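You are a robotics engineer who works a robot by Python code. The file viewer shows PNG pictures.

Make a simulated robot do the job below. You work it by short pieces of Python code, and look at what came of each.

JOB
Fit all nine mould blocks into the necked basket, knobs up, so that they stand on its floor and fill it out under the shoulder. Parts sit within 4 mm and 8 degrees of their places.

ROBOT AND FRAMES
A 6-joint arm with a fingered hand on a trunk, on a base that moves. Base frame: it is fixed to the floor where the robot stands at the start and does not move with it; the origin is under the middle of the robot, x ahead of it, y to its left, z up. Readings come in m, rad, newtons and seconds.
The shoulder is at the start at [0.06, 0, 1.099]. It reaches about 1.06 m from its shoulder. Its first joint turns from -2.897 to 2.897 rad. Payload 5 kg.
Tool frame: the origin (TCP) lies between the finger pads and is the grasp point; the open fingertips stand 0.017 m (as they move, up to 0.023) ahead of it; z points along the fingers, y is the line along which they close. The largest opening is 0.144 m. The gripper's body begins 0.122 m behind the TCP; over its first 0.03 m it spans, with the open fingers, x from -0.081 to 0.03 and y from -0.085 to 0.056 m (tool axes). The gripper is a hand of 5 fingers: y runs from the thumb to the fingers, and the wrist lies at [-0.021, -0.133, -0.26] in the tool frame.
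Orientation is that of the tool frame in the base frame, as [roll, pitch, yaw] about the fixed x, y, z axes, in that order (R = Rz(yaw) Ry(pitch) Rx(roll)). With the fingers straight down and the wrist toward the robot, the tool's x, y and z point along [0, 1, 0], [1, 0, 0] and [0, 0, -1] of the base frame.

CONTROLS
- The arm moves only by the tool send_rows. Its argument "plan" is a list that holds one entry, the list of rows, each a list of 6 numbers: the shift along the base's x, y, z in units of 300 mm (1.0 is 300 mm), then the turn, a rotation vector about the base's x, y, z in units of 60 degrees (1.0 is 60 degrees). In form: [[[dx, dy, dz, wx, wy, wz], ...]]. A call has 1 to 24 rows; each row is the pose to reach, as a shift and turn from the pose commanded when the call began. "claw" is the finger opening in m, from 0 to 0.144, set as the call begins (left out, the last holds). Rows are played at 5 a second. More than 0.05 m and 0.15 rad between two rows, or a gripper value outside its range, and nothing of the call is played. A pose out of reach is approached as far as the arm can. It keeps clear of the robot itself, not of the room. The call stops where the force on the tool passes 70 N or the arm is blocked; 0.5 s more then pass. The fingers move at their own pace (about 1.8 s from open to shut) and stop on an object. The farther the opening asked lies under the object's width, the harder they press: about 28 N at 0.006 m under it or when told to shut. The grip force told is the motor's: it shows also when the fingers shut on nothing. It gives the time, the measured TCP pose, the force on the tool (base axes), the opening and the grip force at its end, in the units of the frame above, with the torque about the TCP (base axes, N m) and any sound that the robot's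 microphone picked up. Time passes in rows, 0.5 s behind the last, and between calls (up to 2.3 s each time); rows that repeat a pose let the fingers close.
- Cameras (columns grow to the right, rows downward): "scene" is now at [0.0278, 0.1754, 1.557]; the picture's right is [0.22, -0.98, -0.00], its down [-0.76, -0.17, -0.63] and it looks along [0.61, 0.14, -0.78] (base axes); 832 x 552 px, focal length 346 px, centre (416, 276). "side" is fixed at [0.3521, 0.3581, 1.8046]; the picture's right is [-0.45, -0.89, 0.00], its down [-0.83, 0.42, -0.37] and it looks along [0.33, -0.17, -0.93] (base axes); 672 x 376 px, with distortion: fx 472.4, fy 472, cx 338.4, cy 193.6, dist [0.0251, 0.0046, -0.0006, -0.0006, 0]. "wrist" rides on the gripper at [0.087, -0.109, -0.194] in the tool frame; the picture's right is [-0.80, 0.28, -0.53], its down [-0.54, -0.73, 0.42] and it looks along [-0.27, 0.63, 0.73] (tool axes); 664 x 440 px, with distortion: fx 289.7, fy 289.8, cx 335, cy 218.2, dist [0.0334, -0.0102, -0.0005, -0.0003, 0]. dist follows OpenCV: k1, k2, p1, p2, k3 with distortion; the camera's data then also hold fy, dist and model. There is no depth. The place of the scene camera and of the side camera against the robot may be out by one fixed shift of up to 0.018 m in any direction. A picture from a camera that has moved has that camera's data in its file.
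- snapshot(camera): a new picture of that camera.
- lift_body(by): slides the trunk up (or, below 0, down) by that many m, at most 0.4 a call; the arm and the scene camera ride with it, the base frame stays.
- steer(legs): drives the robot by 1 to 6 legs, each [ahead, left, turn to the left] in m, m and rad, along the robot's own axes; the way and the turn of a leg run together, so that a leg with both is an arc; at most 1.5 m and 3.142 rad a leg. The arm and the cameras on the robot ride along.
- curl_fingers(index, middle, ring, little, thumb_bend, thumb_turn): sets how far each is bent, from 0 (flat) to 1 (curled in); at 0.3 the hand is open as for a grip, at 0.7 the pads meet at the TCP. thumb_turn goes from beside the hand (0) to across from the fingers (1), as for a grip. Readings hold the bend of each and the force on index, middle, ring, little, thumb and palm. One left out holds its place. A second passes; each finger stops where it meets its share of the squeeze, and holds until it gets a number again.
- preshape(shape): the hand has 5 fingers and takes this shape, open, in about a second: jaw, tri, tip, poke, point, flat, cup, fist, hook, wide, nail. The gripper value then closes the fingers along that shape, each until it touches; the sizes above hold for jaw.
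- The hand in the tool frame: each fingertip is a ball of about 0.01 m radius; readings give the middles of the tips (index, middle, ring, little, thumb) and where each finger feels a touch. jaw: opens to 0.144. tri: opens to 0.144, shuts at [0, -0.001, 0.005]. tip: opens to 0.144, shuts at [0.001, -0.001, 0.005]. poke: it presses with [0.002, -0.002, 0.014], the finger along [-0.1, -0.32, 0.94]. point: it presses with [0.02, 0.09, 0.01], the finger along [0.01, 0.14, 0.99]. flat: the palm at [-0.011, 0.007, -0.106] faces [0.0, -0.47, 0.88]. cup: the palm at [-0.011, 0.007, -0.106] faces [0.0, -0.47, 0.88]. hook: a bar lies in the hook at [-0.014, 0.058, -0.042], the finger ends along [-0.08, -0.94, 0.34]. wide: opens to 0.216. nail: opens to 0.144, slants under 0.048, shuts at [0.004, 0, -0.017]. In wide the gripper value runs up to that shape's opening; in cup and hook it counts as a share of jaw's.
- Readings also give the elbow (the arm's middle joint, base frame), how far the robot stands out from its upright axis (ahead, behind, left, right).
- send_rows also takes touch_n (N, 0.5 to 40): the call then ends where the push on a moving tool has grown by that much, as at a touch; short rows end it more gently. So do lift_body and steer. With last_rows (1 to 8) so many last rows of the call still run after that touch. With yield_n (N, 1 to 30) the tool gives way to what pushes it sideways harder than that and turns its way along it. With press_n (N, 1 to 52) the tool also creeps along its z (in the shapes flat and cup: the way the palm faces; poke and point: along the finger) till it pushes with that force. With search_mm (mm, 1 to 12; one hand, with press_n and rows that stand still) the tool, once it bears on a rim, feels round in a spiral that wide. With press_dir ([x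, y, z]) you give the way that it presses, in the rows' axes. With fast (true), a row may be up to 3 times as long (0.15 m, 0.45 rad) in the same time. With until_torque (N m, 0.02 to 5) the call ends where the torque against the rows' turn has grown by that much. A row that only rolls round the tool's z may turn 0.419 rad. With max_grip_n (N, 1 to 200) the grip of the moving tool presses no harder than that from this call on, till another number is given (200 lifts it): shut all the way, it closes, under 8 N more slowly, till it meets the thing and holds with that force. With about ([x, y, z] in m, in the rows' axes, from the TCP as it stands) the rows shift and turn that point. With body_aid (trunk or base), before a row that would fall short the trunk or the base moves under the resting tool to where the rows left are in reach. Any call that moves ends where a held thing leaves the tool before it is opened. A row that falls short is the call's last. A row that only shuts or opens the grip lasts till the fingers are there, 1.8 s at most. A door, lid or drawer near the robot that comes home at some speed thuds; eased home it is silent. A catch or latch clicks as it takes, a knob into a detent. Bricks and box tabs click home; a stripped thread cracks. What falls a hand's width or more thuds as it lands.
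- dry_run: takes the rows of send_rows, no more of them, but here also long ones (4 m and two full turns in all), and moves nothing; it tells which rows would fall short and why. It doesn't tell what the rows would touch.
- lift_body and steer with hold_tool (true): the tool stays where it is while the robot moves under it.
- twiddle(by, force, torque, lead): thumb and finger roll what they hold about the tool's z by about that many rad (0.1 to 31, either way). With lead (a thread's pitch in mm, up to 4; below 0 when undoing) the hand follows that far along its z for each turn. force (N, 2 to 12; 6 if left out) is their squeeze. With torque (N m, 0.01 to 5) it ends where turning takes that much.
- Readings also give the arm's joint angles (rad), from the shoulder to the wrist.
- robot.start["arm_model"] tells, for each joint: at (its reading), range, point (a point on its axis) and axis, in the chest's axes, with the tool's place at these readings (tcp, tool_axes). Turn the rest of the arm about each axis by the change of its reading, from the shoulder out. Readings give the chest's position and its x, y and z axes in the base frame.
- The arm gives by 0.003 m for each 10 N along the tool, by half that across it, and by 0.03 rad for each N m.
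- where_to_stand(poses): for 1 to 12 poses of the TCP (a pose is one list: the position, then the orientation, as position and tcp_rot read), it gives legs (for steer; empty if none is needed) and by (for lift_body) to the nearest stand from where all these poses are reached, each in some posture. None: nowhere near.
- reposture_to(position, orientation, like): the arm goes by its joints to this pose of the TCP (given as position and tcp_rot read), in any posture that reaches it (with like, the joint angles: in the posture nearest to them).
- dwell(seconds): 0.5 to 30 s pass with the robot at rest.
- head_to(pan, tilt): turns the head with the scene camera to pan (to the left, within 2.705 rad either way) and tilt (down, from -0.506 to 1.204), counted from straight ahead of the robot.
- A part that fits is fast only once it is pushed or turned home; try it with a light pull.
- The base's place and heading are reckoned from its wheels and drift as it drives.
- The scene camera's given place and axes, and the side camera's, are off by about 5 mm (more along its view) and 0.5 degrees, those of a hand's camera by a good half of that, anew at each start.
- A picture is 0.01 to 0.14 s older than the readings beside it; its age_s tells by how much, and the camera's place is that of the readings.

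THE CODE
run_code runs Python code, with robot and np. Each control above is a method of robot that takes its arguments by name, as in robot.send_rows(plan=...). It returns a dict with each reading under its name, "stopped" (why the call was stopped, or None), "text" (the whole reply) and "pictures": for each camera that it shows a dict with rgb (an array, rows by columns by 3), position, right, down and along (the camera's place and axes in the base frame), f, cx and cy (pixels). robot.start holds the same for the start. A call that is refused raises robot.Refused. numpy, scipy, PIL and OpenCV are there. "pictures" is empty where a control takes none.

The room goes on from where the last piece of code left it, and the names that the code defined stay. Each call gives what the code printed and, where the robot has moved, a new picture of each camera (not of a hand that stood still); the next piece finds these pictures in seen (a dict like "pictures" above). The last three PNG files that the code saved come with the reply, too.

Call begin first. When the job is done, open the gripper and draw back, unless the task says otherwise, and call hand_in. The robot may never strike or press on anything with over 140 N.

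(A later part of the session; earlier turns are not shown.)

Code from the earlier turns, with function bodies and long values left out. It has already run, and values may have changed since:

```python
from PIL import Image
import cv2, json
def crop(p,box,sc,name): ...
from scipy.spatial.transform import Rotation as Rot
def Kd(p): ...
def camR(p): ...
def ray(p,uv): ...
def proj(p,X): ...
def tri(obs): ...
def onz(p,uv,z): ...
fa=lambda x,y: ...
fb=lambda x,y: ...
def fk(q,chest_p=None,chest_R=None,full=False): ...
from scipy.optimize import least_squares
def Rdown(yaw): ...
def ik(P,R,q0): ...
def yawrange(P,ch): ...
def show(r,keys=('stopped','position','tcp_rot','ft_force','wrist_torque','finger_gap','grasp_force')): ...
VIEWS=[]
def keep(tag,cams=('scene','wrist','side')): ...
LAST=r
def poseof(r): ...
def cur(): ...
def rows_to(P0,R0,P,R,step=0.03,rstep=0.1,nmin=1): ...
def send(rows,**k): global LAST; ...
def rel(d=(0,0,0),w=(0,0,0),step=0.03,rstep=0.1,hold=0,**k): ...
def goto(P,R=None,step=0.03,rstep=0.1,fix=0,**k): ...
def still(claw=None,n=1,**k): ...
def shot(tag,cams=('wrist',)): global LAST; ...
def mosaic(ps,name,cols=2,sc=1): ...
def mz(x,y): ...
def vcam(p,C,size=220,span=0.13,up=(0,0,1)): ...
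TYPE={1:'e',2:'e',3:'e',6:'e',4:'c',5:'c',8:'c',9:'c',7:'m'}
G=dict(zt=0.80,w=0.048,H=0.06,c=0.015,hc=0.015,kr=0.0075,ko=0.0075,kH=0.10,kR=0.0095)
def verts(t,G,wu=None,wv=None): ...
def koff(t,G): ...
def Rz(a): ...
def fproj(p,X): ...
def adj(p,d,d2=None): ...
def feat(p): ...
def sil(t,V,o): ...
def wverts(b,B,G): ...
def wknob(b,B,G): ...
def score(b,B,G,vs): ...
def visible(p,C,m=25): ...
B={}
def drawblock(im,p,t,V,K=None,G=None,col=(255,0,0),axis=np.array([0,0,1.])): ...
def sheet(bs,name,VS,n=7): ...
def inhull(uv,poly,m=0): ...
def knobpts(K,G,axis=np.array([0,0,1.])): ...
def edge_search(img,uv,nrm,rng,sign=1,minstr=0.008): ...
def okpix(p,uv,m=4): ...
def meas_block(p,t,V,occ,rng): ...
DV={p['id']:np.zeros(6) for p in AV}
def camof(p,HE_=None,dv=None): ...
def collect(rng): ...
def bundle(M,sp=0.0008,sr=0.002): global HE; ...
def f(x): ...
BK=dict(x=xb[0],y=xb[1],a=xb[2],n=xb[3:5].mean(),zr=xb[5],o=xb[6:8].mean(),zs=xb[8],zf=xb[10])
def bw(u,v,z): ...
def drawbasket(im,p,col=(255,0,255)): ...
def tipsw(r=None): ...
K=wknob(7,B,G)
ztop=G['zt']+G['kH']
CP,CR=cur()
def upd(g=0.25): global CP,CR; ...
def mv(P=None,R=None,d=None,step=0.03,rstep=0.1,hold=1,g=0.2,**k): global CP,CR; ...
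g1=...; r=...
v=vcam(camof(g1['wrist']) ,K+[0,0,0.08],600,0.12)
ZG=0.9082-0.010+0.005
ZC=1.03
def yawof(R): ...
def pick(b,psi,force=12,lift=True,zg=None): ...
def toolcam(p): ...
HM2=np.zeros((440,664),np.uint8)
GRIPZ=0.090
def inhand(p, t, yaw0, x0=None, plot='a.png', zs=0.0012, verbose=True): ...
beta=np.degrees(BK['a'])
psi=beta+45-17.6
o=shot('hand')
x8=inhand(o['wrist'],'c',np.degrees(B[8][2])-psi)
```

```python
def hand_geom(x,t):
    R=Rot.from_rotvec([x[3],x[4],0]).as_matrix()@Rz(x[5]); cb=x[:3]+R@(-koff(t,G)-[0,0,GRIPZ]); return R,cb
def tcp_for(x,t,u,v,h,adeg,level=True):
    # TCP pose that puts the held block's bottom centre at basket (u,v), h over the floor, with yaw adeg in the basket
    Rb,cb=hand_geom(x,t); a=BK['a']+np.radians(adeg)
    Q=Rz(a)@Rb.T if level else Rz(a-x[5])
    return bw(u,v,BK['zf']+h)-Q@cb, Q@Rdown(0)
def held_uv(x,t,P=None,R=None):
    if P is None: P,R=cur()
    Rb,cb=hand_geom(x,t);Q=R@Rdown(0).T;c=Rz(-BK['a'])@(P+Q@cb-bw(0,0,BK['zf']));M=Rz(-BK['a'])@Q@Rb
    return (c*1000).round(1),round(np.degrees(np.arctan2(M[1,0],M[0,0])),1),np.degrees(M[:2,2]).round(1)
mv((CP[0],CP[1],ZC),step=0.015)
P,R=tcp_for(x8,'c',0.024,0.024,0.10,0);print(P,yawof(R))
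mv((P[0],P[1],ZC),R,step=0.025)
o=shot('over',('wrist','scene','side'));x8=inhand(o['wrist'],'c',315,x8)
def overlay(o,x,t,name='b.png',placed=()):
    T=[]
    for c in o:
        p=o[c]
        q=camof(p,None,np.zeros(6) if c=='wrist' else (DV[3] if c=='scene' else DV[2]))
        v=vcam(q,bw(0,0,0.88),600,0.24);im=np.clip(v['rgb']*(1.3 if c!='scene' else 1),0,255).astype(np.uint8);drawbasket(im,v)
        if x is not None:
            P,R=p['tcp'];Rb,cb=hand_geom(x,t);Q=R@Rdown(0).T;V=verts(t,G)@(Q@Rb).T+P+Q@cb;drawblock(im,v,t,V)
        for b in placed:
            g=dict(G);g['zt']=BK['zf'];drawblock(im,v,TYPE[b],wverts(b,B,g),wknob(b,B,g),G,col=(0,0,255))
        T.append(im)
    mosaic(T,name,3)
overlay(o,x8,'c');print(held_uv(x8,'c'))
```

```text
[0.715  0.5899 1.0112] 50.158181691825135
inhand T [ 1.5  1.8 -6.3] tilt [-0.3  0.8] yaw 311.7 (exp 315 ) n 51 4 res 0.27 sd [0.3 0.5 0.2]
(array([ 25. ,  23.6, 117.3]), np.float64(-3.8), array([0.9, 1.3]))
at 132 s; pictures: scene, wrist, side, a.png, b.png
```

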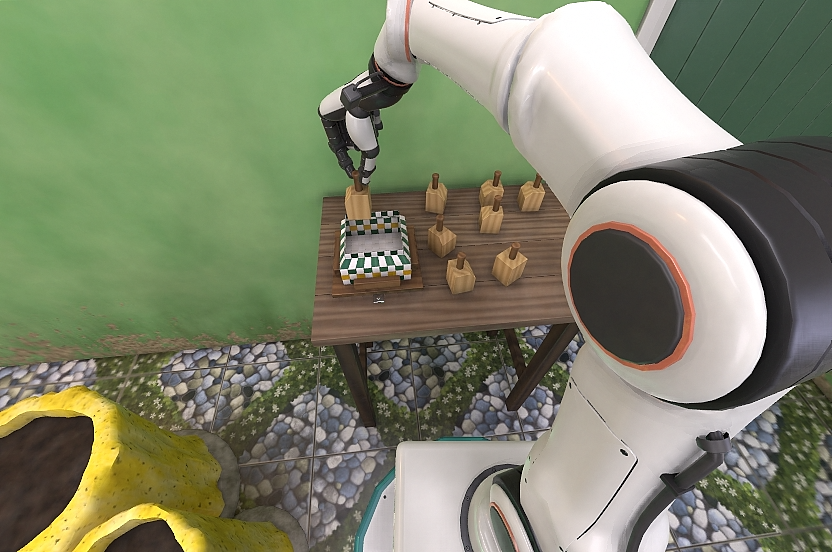

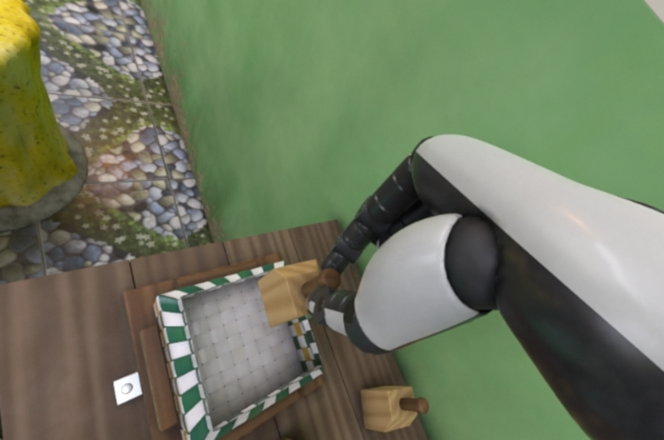

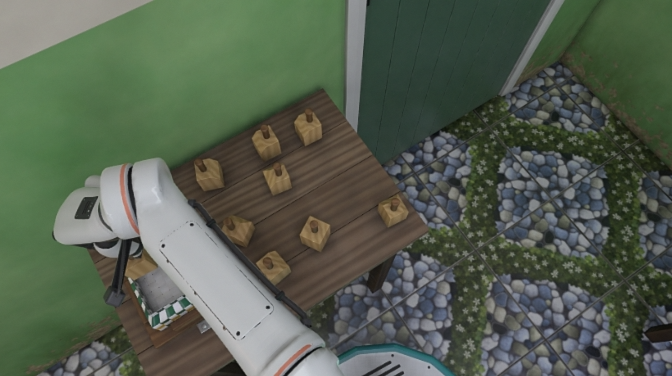

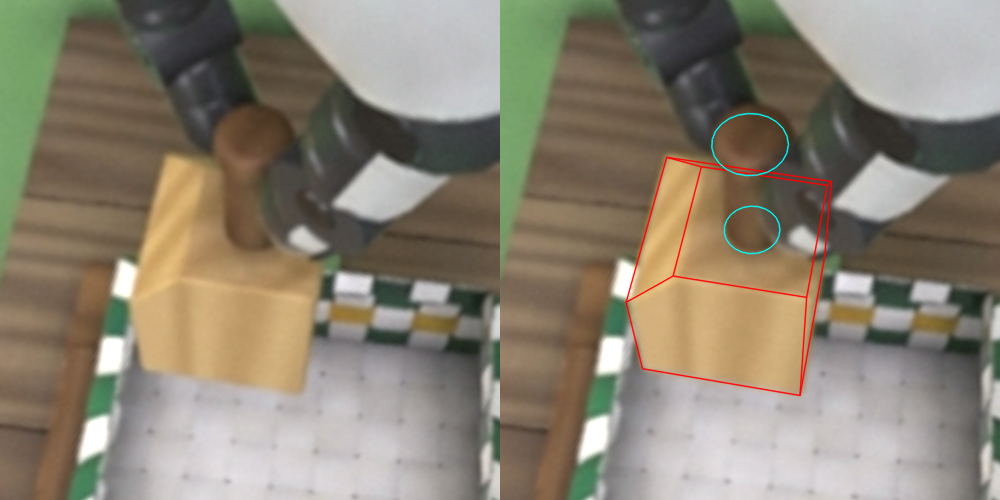

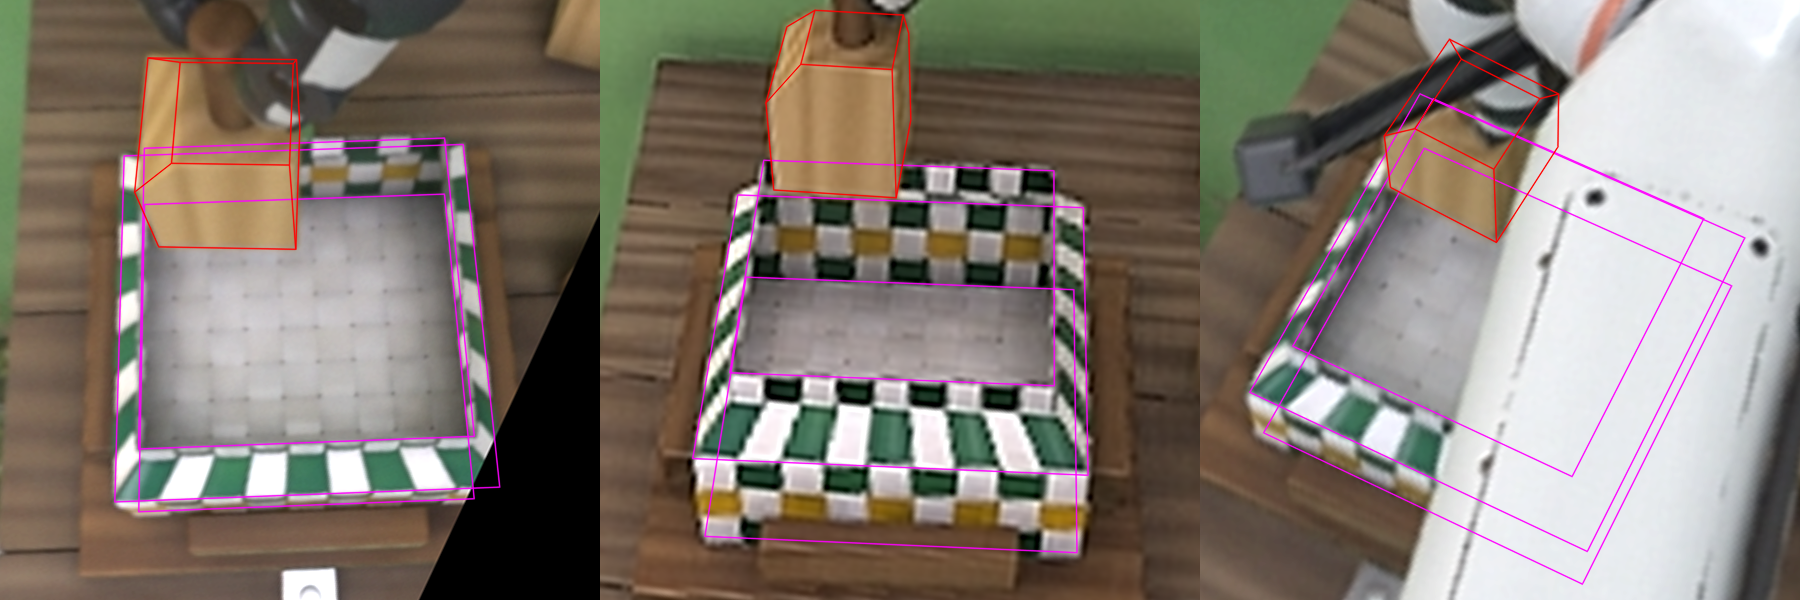

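```python
hs=[p for p in VIEWS if p['tag'] in('hand','over') and p['cam']=='wrist']
print(hs[0]['tips'][0],hs[0]['tips'][4],hs[1]['tips'][0],hs[1]['tips'][4])
for i in range(2):
    robot.dwell(seconds=3);o=shot('over');hs.append(o['wrist']);x8=inhand(o['wrist'],'c',315,x8,plot=None);print(LAST['fingertips'][0],LAST['fingertips'][4],LAST['touch'])
for p in hs: q=toolcam(p);print(q['position'],q['along'])
mosaic([np.array(Image.fromarray(p['rgb'][235:345,245:365]).resize((480,440),Image.BICUBIC)) for p in hs],'a.png',4)
```

```text
[0.002, 0.0159, 0.0066] [0.0006, -0.0173, 0.0049] [0.002, 0.0159, 0.0066] [0.0018, -0.0159, 0.0037]
inhand T [ 2.2  1.5 -5.5] tilt [-0.6  1.1] yaw 313.7 (exp 315 ) n 50 4 res 0.21 sd [0.4 0.5 0.2]
[0.002, 0.0159, 0.0066] [0.0001, -0.0158, 0.0045] [[0.0009, 0.0094, 0.0028], None, None, None, [-0.0005, -0.0075, 0.0031]]
inhand T [ 1.7  1.5 -5.6] tilt [-0.6  1.2] yaw 314.1 (exp 315 ) n 50 4 res 0.22 sd [0.4 0.5 0.2]
[0.002, 0.0159, 0.0066] [0.0001, -0.0158, 0.0045] [[0.001, 0.0087, 0.0035], None, None, None, [0.0014, -0.0083, 0.0024]]
[ 0.0868 -0.1087 -0.1929] [-0.2702  0.6298  0.7283]
[ 0.0859 -0.1076 -0.1918] [-0.2707  0.6295  0.7283]
[ 0.0859 -0.1075 -0.1918] [-0.2707  0.6294  0.7284]
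[ 0.0859 -0.1075 -0.1918] [-0.2707  0.6294  0.7284]
at 139 s; pictures: scene, wrist, side, a.png
```

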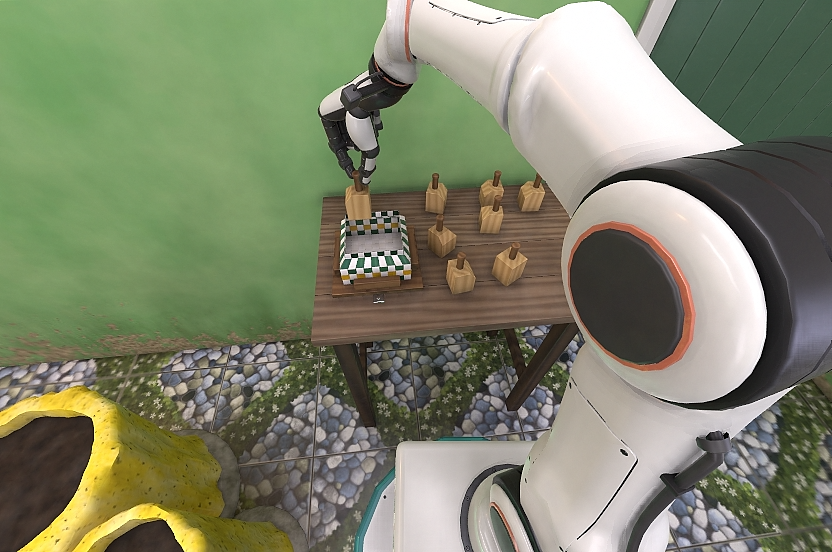

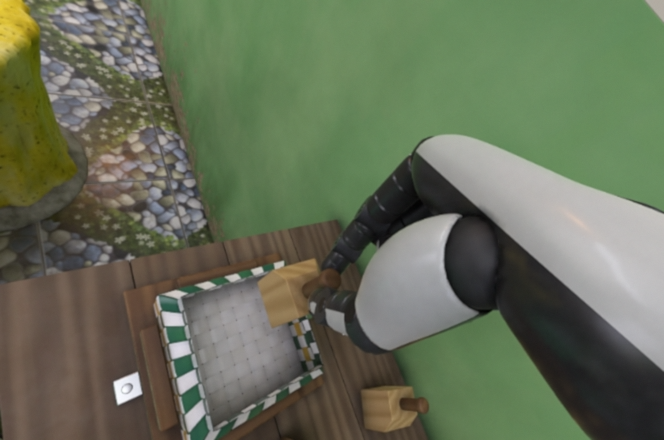

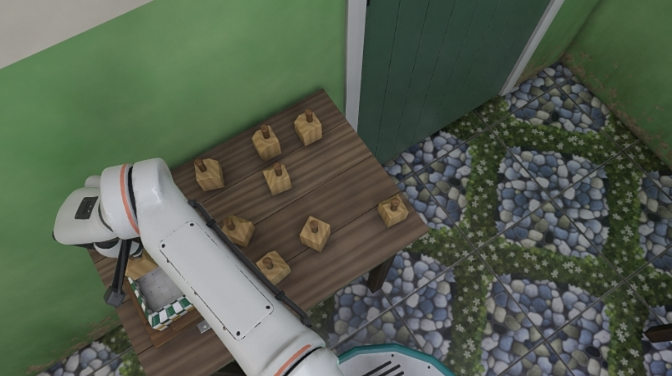

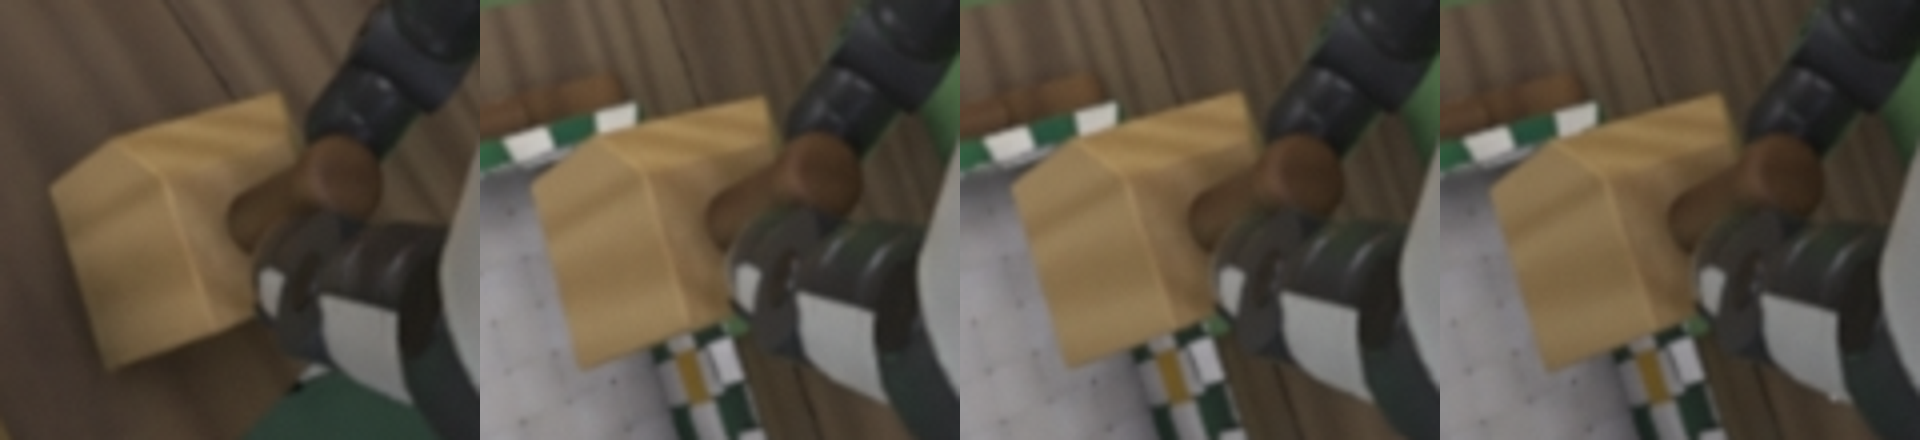

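```python
tc=[toolcam(p) for p in VIEWS if p['cam']=='wrist' and 'tcp' in p]
TCp=np.mean([q['position'] for q in tc],0);TCR=Rot.from_matrix([q['R'] for q in tc]).mean().as_matrix();print(TCp,np.std([q['position'] for q in tc],0))
def toolcam(p):
    q=dict(p);q['position']=TCp.copy();q['R']=TCR.copy();q['right'],q['down'],q['along']=q['R'].T;return q
xs=[inhand(p,'c',315,x8,plot=None) for p in hs]
x8=np.mean(xs,0)
P,R=tcp_for(x8,'c',0.024,0.024,0.10,0);mv(P,R,step=0.01)
P,R=tcp_for(x8,'c',0.024,0.024,0.008,0);r=mv(P,R,step=0.006,touch_n=3);print(held_uv(x8,'c'),r['ft_force'])
r=mv(d=(0,0,-0.012),step=0.001,touch_n=2);print(r['position'],held_uv(x8,'c'),r['ft_force'])
o=shot('floor',('wrist','scene','side'));print(LAST['ft_force']);xx=inhand(o['wrist'],'c',315,x8);overlay(o,xx,'c');print(held_uv(xx,'c'))
```

```text
[ 0.0858 -0.1069 -0.1925] [0.001  0.001  0.0009]
inhand T [ 0.6  3.  -4.9] tilt [-1.7 -0.2] yaw 314.3 (exp 315 ) n 50 5 res 0.19 sd [0.4 0.6 0.2]
inhand T [ 2.3  1.9 -5.9] tilt [-0.2  1. ] yaw 311.7 (exp 315 ) n 51 4 res 0.27 sd [0.4 0.5 0.2]
inhand T [ 3.1  1.4 -5.2] tilt [-0.5  1.3] yaw 313.7 (exp 315 ) n 50 4 res 0.21 sd [0.4 0.5 0.2]
inhand T [ 2.5  1.5 -5.3] tilt [-0.5  1.4] yaw 314.1 (exp 315 ) n 50 4 res 0.22 sd [0.4 0.5 0.2]
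(array([22.5, 22.7,  7.8]), np.float64(0.2), array([0.2, 0.1])) [0.5, -0.2, -0.6]
STOP stopped in row 7: the force on the tool changed by as much as was asked; the commanded pose now lies on the row's line, as far along as the tool got
[0.7136, 0.5864, 0.916] (array([23.9, 23.3,  3.7]), np.float64(0.2), array([0.1, 0.1])) [-0.9, 0.3, 0.8]
[0.3, 0.5, -0.1]
inhand T [ 0.8  3.1 -5.1] tilt [-2.  -1.3] yaw 312.7 (exp 315 ) n 23 5 res 0.21 sd [0.6 0.7 0.5]
(array([26. , 24.2,  4.4]), np.float64(-0.5), array([-2.2, -0.7]))
at 147 s; pictures: scene, wrist, side, a.png, b.png
```

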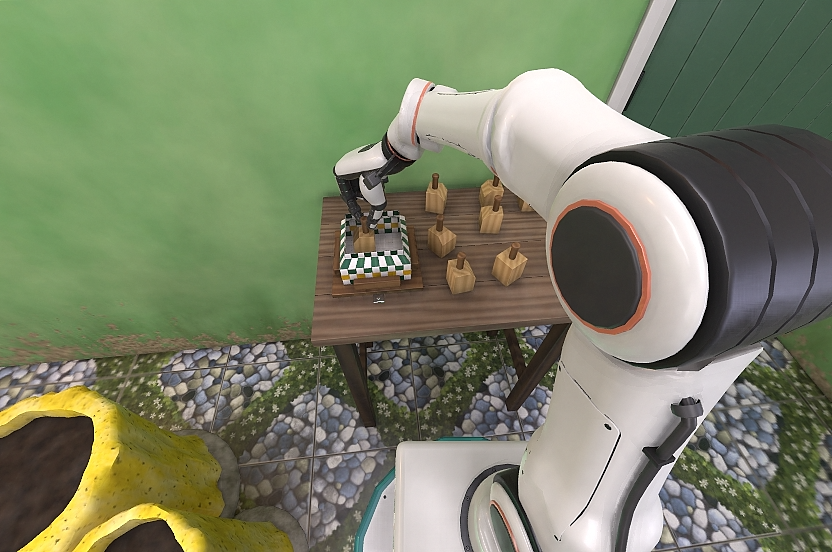

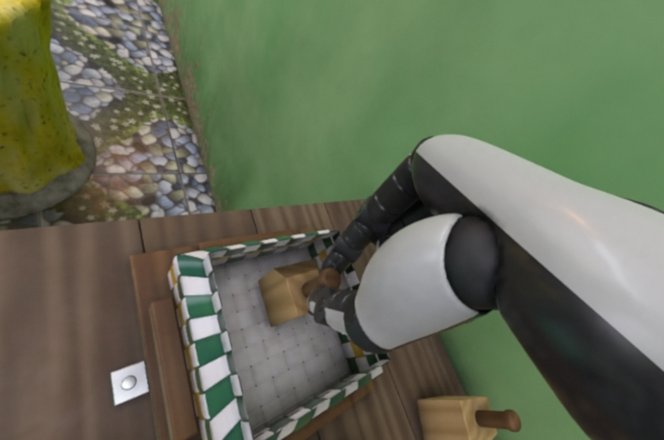

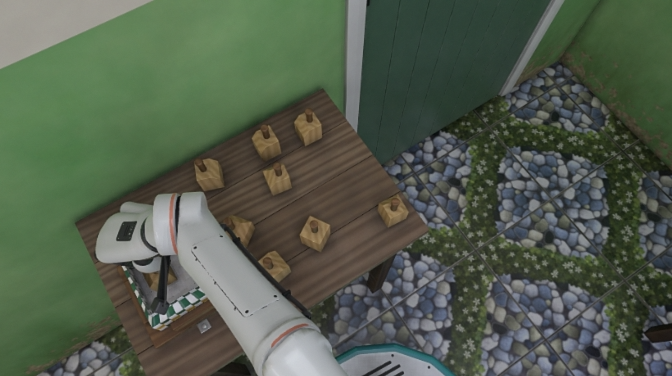

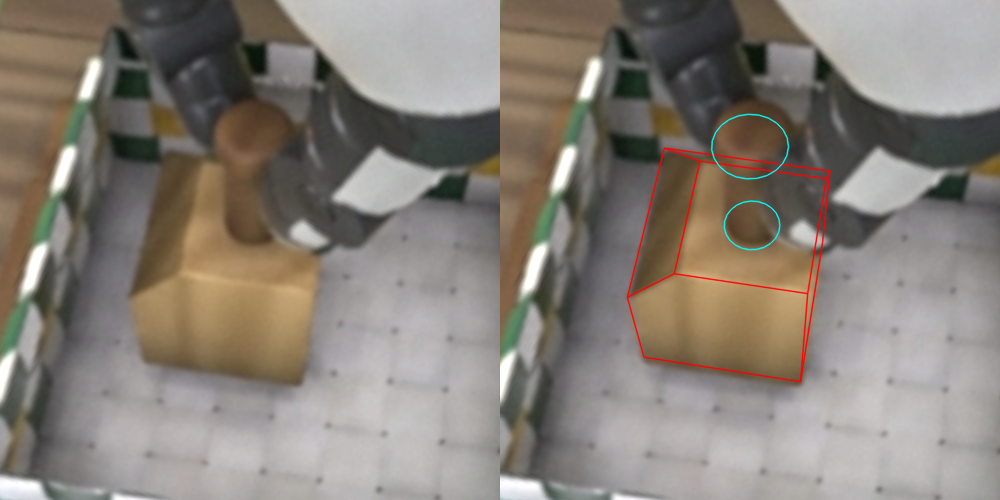

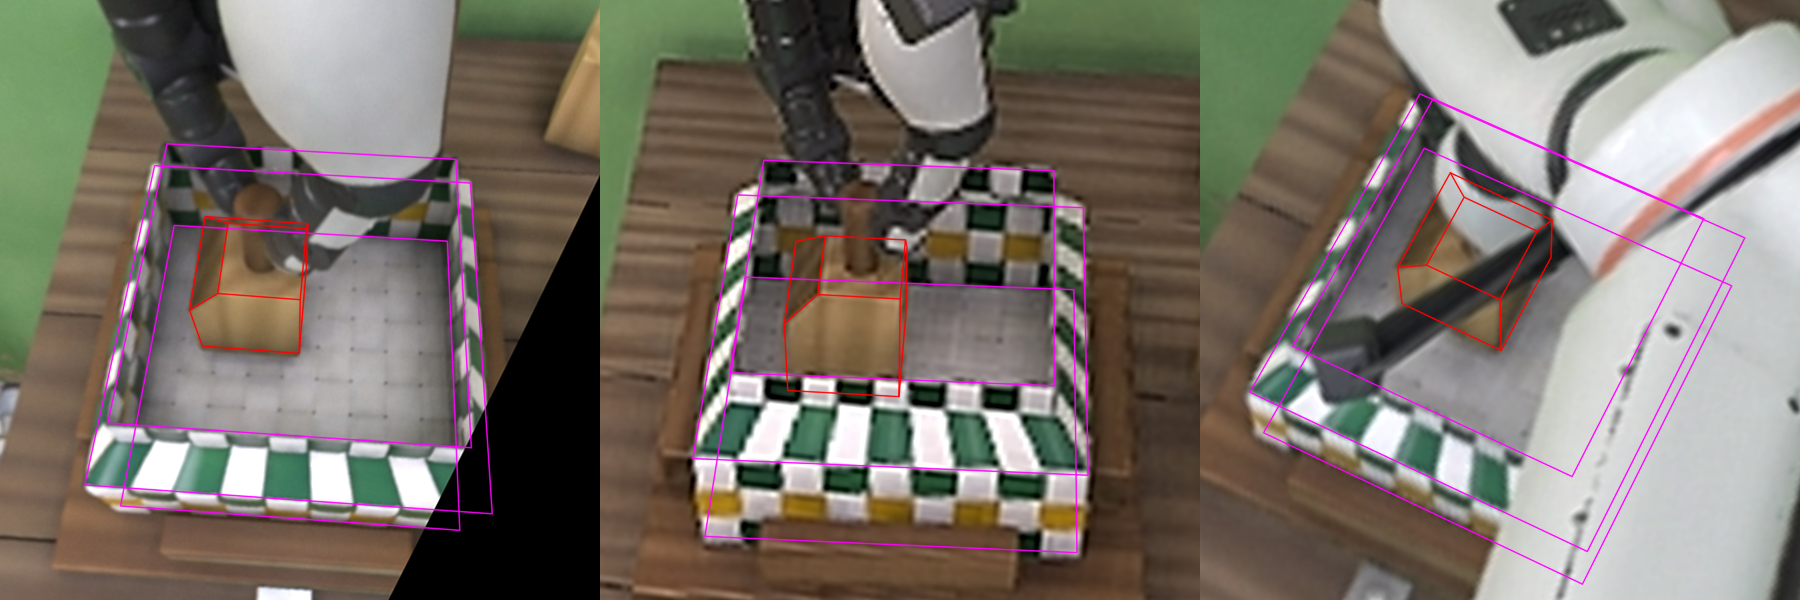

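```python
BK['zf']=0.8195
def fmean(t=0.8):
    global LAST
    LAST=robot.dwell(seconds=t);return np.array(LAST['ft_force']),np.array(LAST['wrist_torque'])
P,R=tcp_for(x8,'c',0.024,0.024,0.003,0);mv(P,R,step=0.002);print(held_uv(x8,'c'),fmean())
for uv in (0.044,0.047,0.049):
    P,R=tcp_for(x8,'c',uv,uv,0.003,0);r=mv(P,R,step=0.002,touch_n=2.5);print(uv,held_uv(x8,'c'),fmean(),LAST['finger forces'])
    if r['stopped']:break
o=shot('slid',('wrist','scene','side'));xx=inhand(o['wrist'],'c',315,x8);overlay(o,xx,'c');print(held_uv(xx,'c'))
```

```text
(array([22.9, 25.7,  1.9]), np.float64(-0.2), array([ 0.2, -0.2])) (array([-0.5,  0.2, -0.6]), array([ 0.  , -0.03,  0.02]))
0.044 (array([45.1, 44.1,  3.3]), np.float64(-0.2), array([-0.1, -0. ])) (array([ 0. ,  0.1, -0.5]), array([-0.03,  0.01,  0.  ])) [12.0, 0.1, 0.0, 0.1, 11.6, 0.0]
0.047 (array([47.5, 48.7,  4.5]), np.float64(-0.2), array([-0.3, -0.2])) (array([ 1.1, -0.2, -1.1]), array([-0.03, -0.03,  0.01])) [11.4, 0.1, 0.1, 0.0, 11.0, 0.0]
0.049 (array([49.1, 49.9,  3.9]), np.float64(-0.2), array([-0.1, -0.1])) (array([ 0.4,  0.7, -0.7]), array([-0.01,  0.  ,  0.  ])) [11.9, 0.0, 0.1, 0.0, 11.1, 0.0]
inhand T [ 6.4  3.3 -1.2] tilt [-1.8  3.2] yaw 313.8 (exp 315 ) n 28 0 res 0.21 sd [1.6 1.8 0.5]
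(array([49.8, 50.2,  7.8]), np.float64(-0.0), array([0.6, 2.2]))
at 157 s; pictures: scene, wrist, side, a.png, b.png
```

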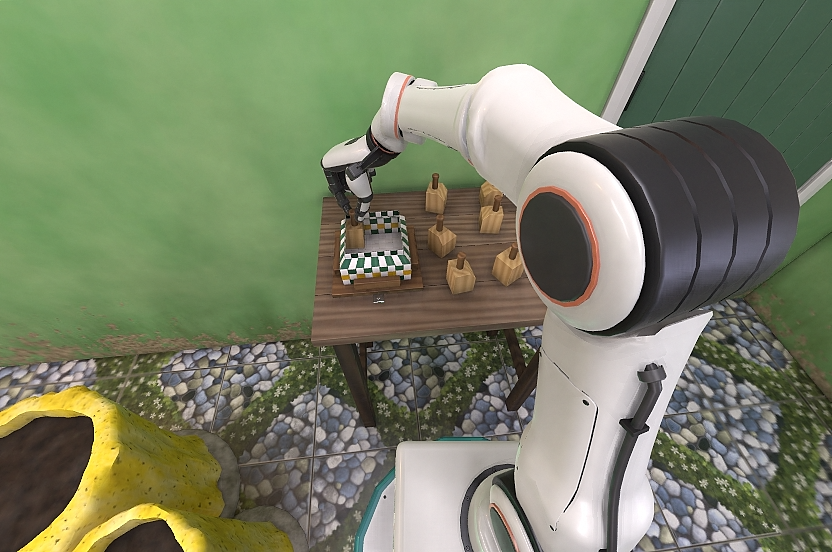

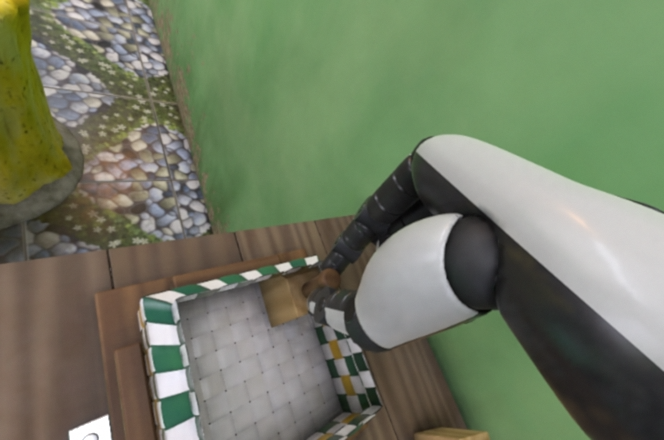

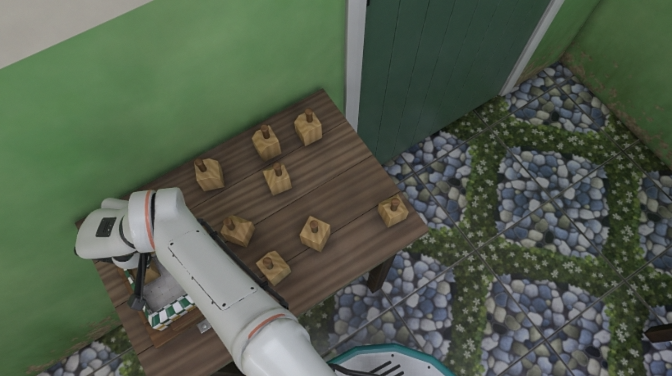

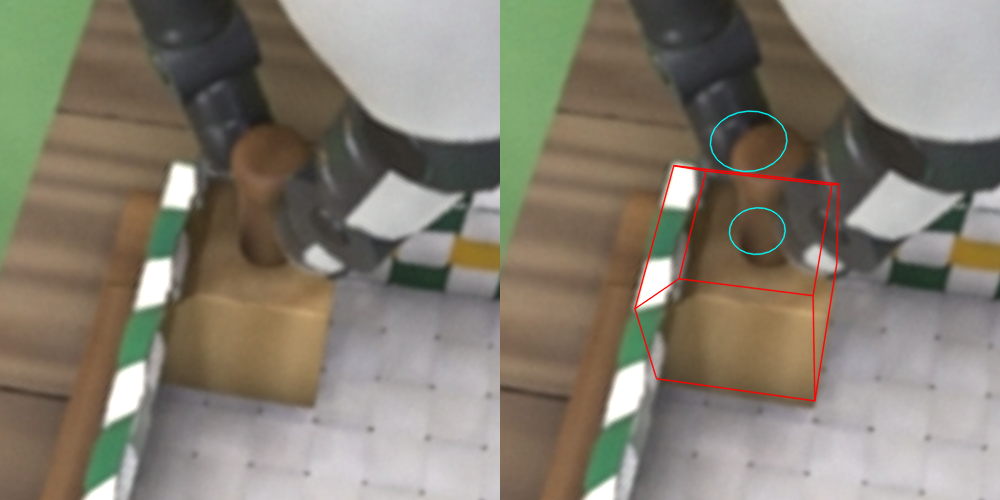

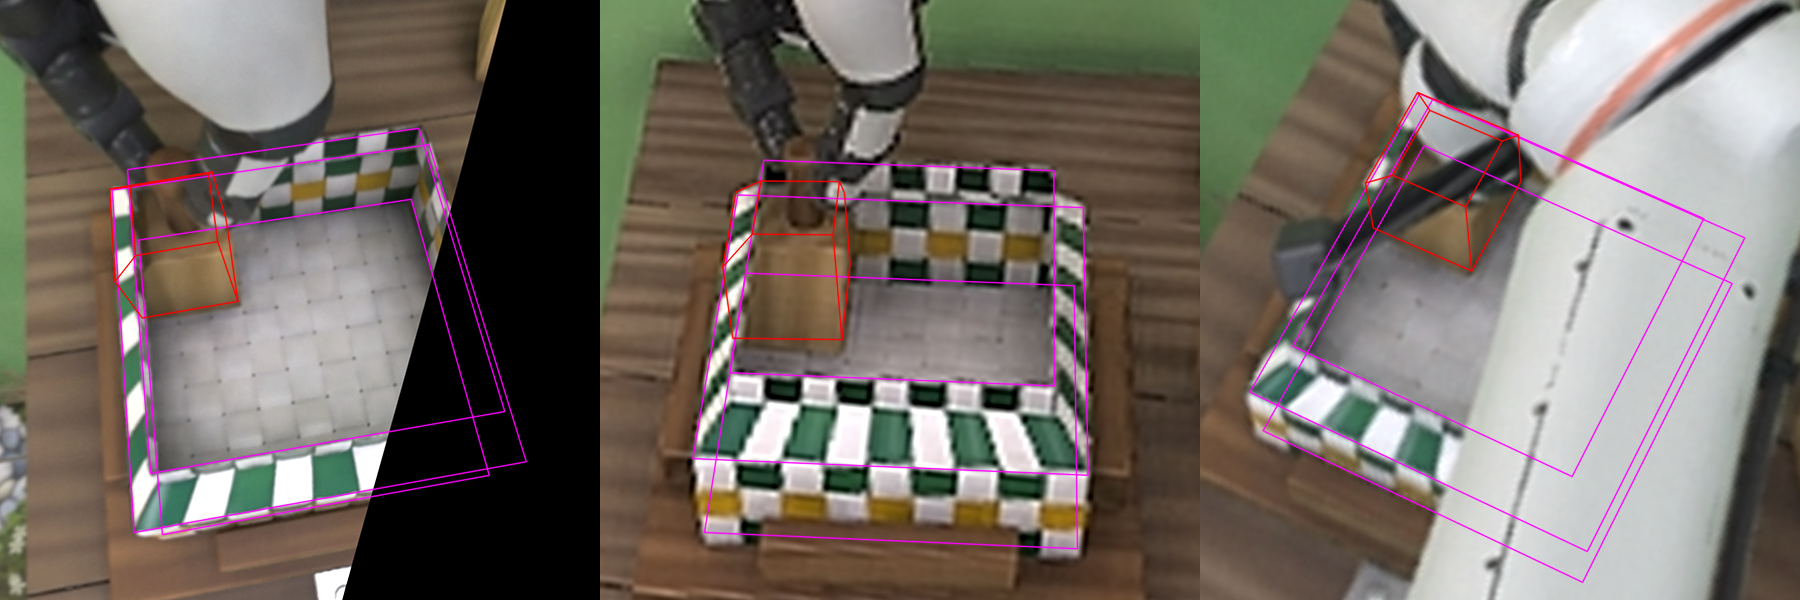

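```python
ws=[o['wrist']]
for uv in (0.0505,0.052,0.0535):
    P,R=tcp_for(x8,'c',uv,uv,0.0025,0);r=mv(P,R,step=0.001,touch_n=2.5);print(uv,held_uv(x8,'c'),fmean(2),LAST['finger forces'])
    ws.append(shot('slid')['wrist'])
    if r['stopped']:break
def handcrop(p,x,t):
    q=toolcam(p);F=Rdown(0);q['position']=F@q['position'];q['R']=F@q['R'];q['right'],q['down'],q['along']=q['R'].T
    v=vcam(q,[0,0,-0.05],450,0.11);im=np.clip(v['rgb']*1.6,0,255).astype(np.uint8);Rb,cb=hand_geom(x,t)
    v['R']=camR(v)
    for a in fproj(v,verts(t,G)@Rb.T+cb): cv2.circle(im,tuple((a*16).astype(int)),32,(255,0,0),-1,cv2.LINE_AA,4)
    return im
mosaic([handcrop(p,x8,'c') for p in ws],'a.png',4)
```

```text
0.0505 (array([51.2, 51.3,  0.3]), np.float64(-0.3), array([-0.1, -0.1])) (array([-0.4, -0.1, -1. ]), array([-0.02,  0.03,  0.03])) [11.2, 0.0, 0.0, 0.1, 10.7, 0.0]
0.052 (array([51.1, 52.4,  1.4]), np.float64(0.4), array([-0.1, -0.1])) (array([-1.3, -0.7, -0.1]), array([ 0.  , -0.02, -0.02])) [10.3, 0.0, 0.0, 0.0, 10.1, 0.1]
0.0535 (array([52.9, 53.3,  2.6]), np.float64(0.4), array([-0.1, -0.1])) (array([ 0.1, -0.2, -1.6]), array([-0.01,  0.01, -0.02])) [10.1, 0.1, 0.1, 0.0, 10.3, 0.1]
at 168 s; pictures: scene, wrist, side, a.png
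```

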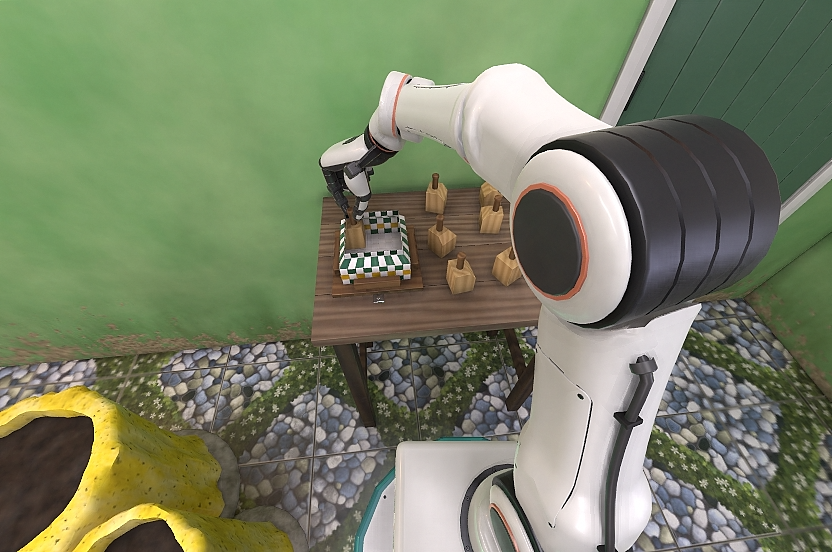

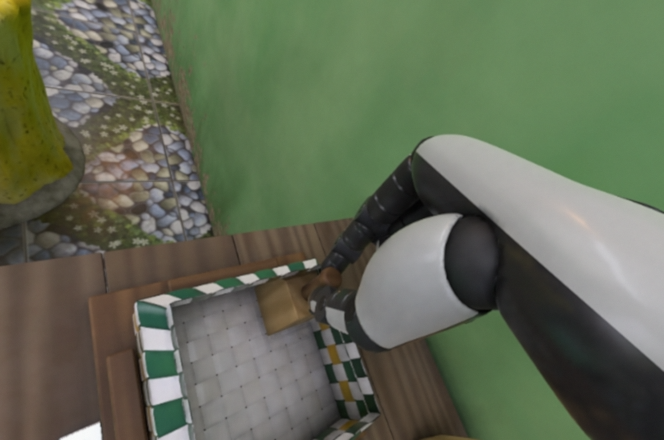

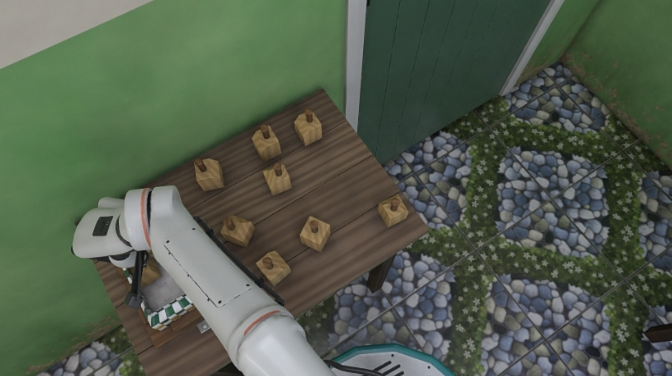

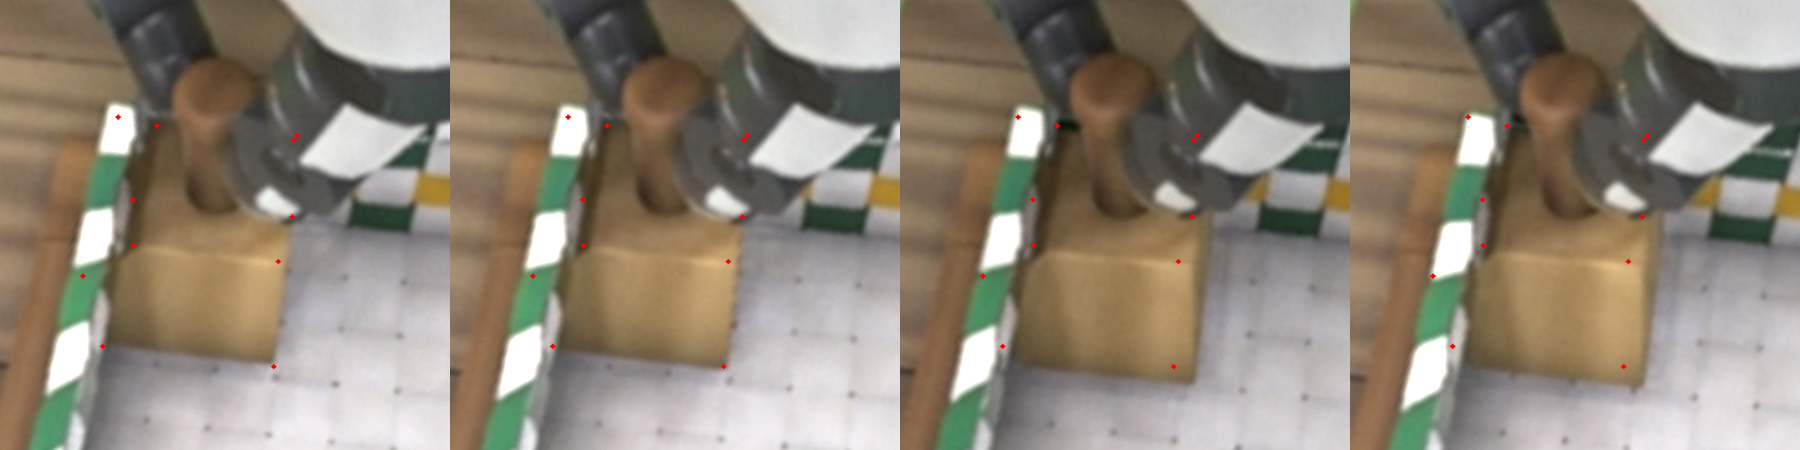

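```python
ws=ws[-1:]
for uv,h in ((0.051,0.003),(0.049,0.003),(0.049,0.0005)):
    P,R=tcp_for(x8,'c',uv,uv,h,0);r=mv(P,R,step=0.001,touch_n=2.5);print(uv,held_uv(x8,'c'),fmean(2),LAST['finger forces'])
    ws.append(shot('slid')['wrist'])
    if r['stopped']:break
mosaic([handcrop(p,x8,'c') for p in ws],'a.png',4)
```

```text
0.051 (array([51.8, 51.2,  3.7]), np.float64(-0.3), array([-0.1,  0.1])) (array([ 0. , -0.4, -1.2]), array([ 0.02, -0.01,  0.03])) [10.0, 0.0, 0.0, 0.0, 10.0, 0.0]
0.049 (array([48.5, 49. ,  2.8]), np.float64(-0.3), array([-0.1, -0.1])) (array([-0.1,  0.3, -0.4]), array([ 0.02, -0.02, -0.01])) [10.2, 0.0, 0.0, 0.0, 10.1, 0.0]
0.049 (array([48.2, 49.3,  0.4]), np.float64(-0.2), array([-0. ,  0.1])) (array([-0.5,  0.3,  0.6]), array([-0.01,  0.  , -0.02])) [10.1, 0.0, 0.0, 0.0, 10.0, 0.0]
at 178 s; pictures: scene, wrist, side, a.png
```

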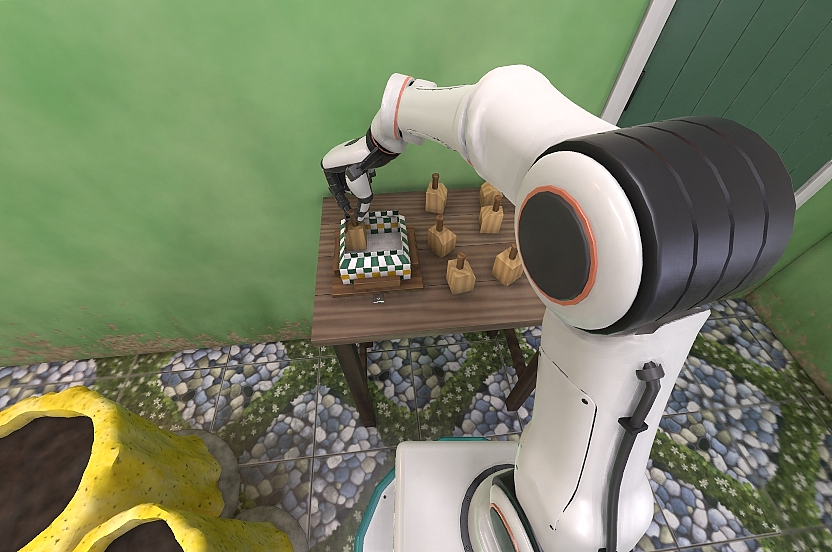

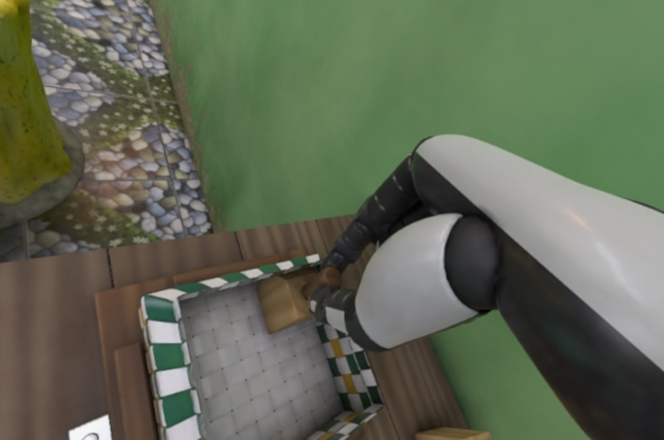

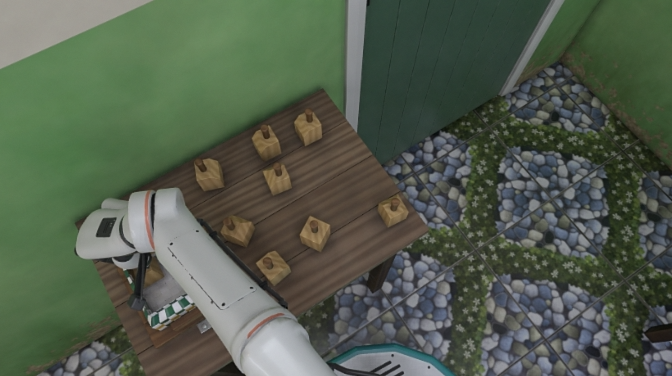

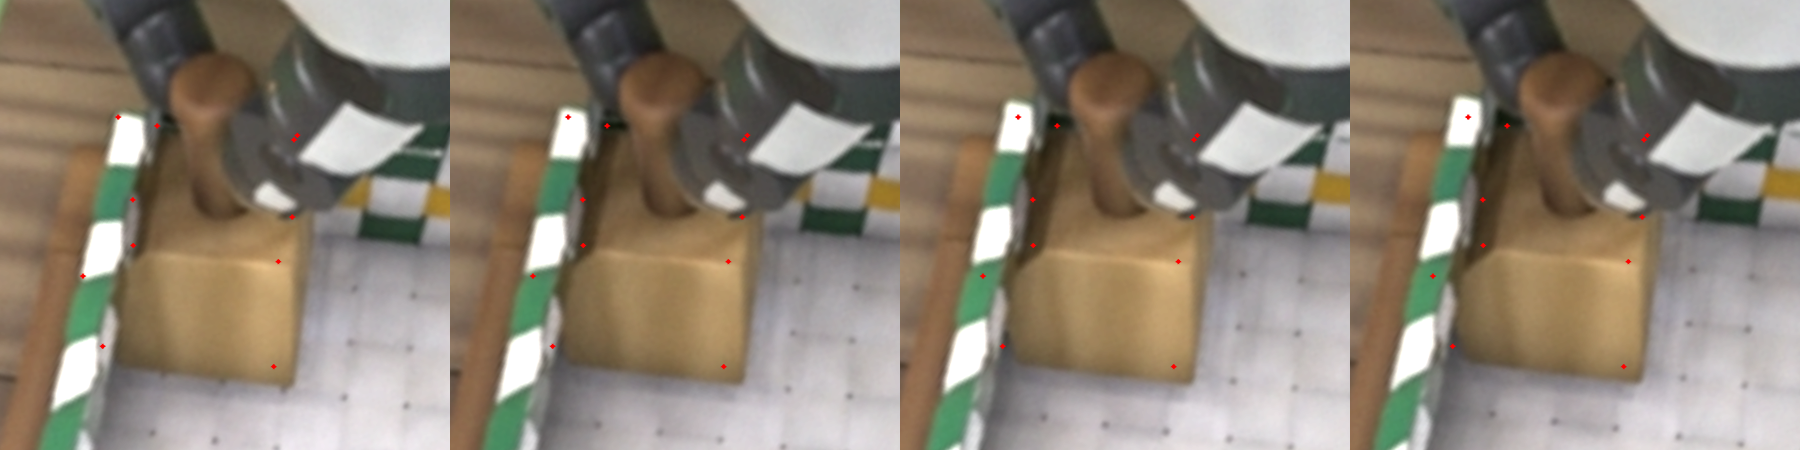

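```python
r=still(0.026,4);print(r['finger_gap'],r['ft_force'],r['finger forces'],r['fingertips'][0],r['fingertips'][4])
r=mv(d=(0,0,0.03),step=0.004,touch_n=3)
o=shot('placed',('wrist','scene','side'))
B[8]=np.r_[bw(0.044,0.044,0)[:2],BK['a']]
overlay(o,None,'c',placed=[8])
```

```text
0.0258 [0.0, -0.1, 0.4] [0.0, 0.1, 0.0, 0.0, 0.0, 0.0] [0.0011, 0.0236, 0.0062] [-0.0001, -0.0243, 0.0041]
at 183 s; pictures: scene, wrist, side, b.png
```

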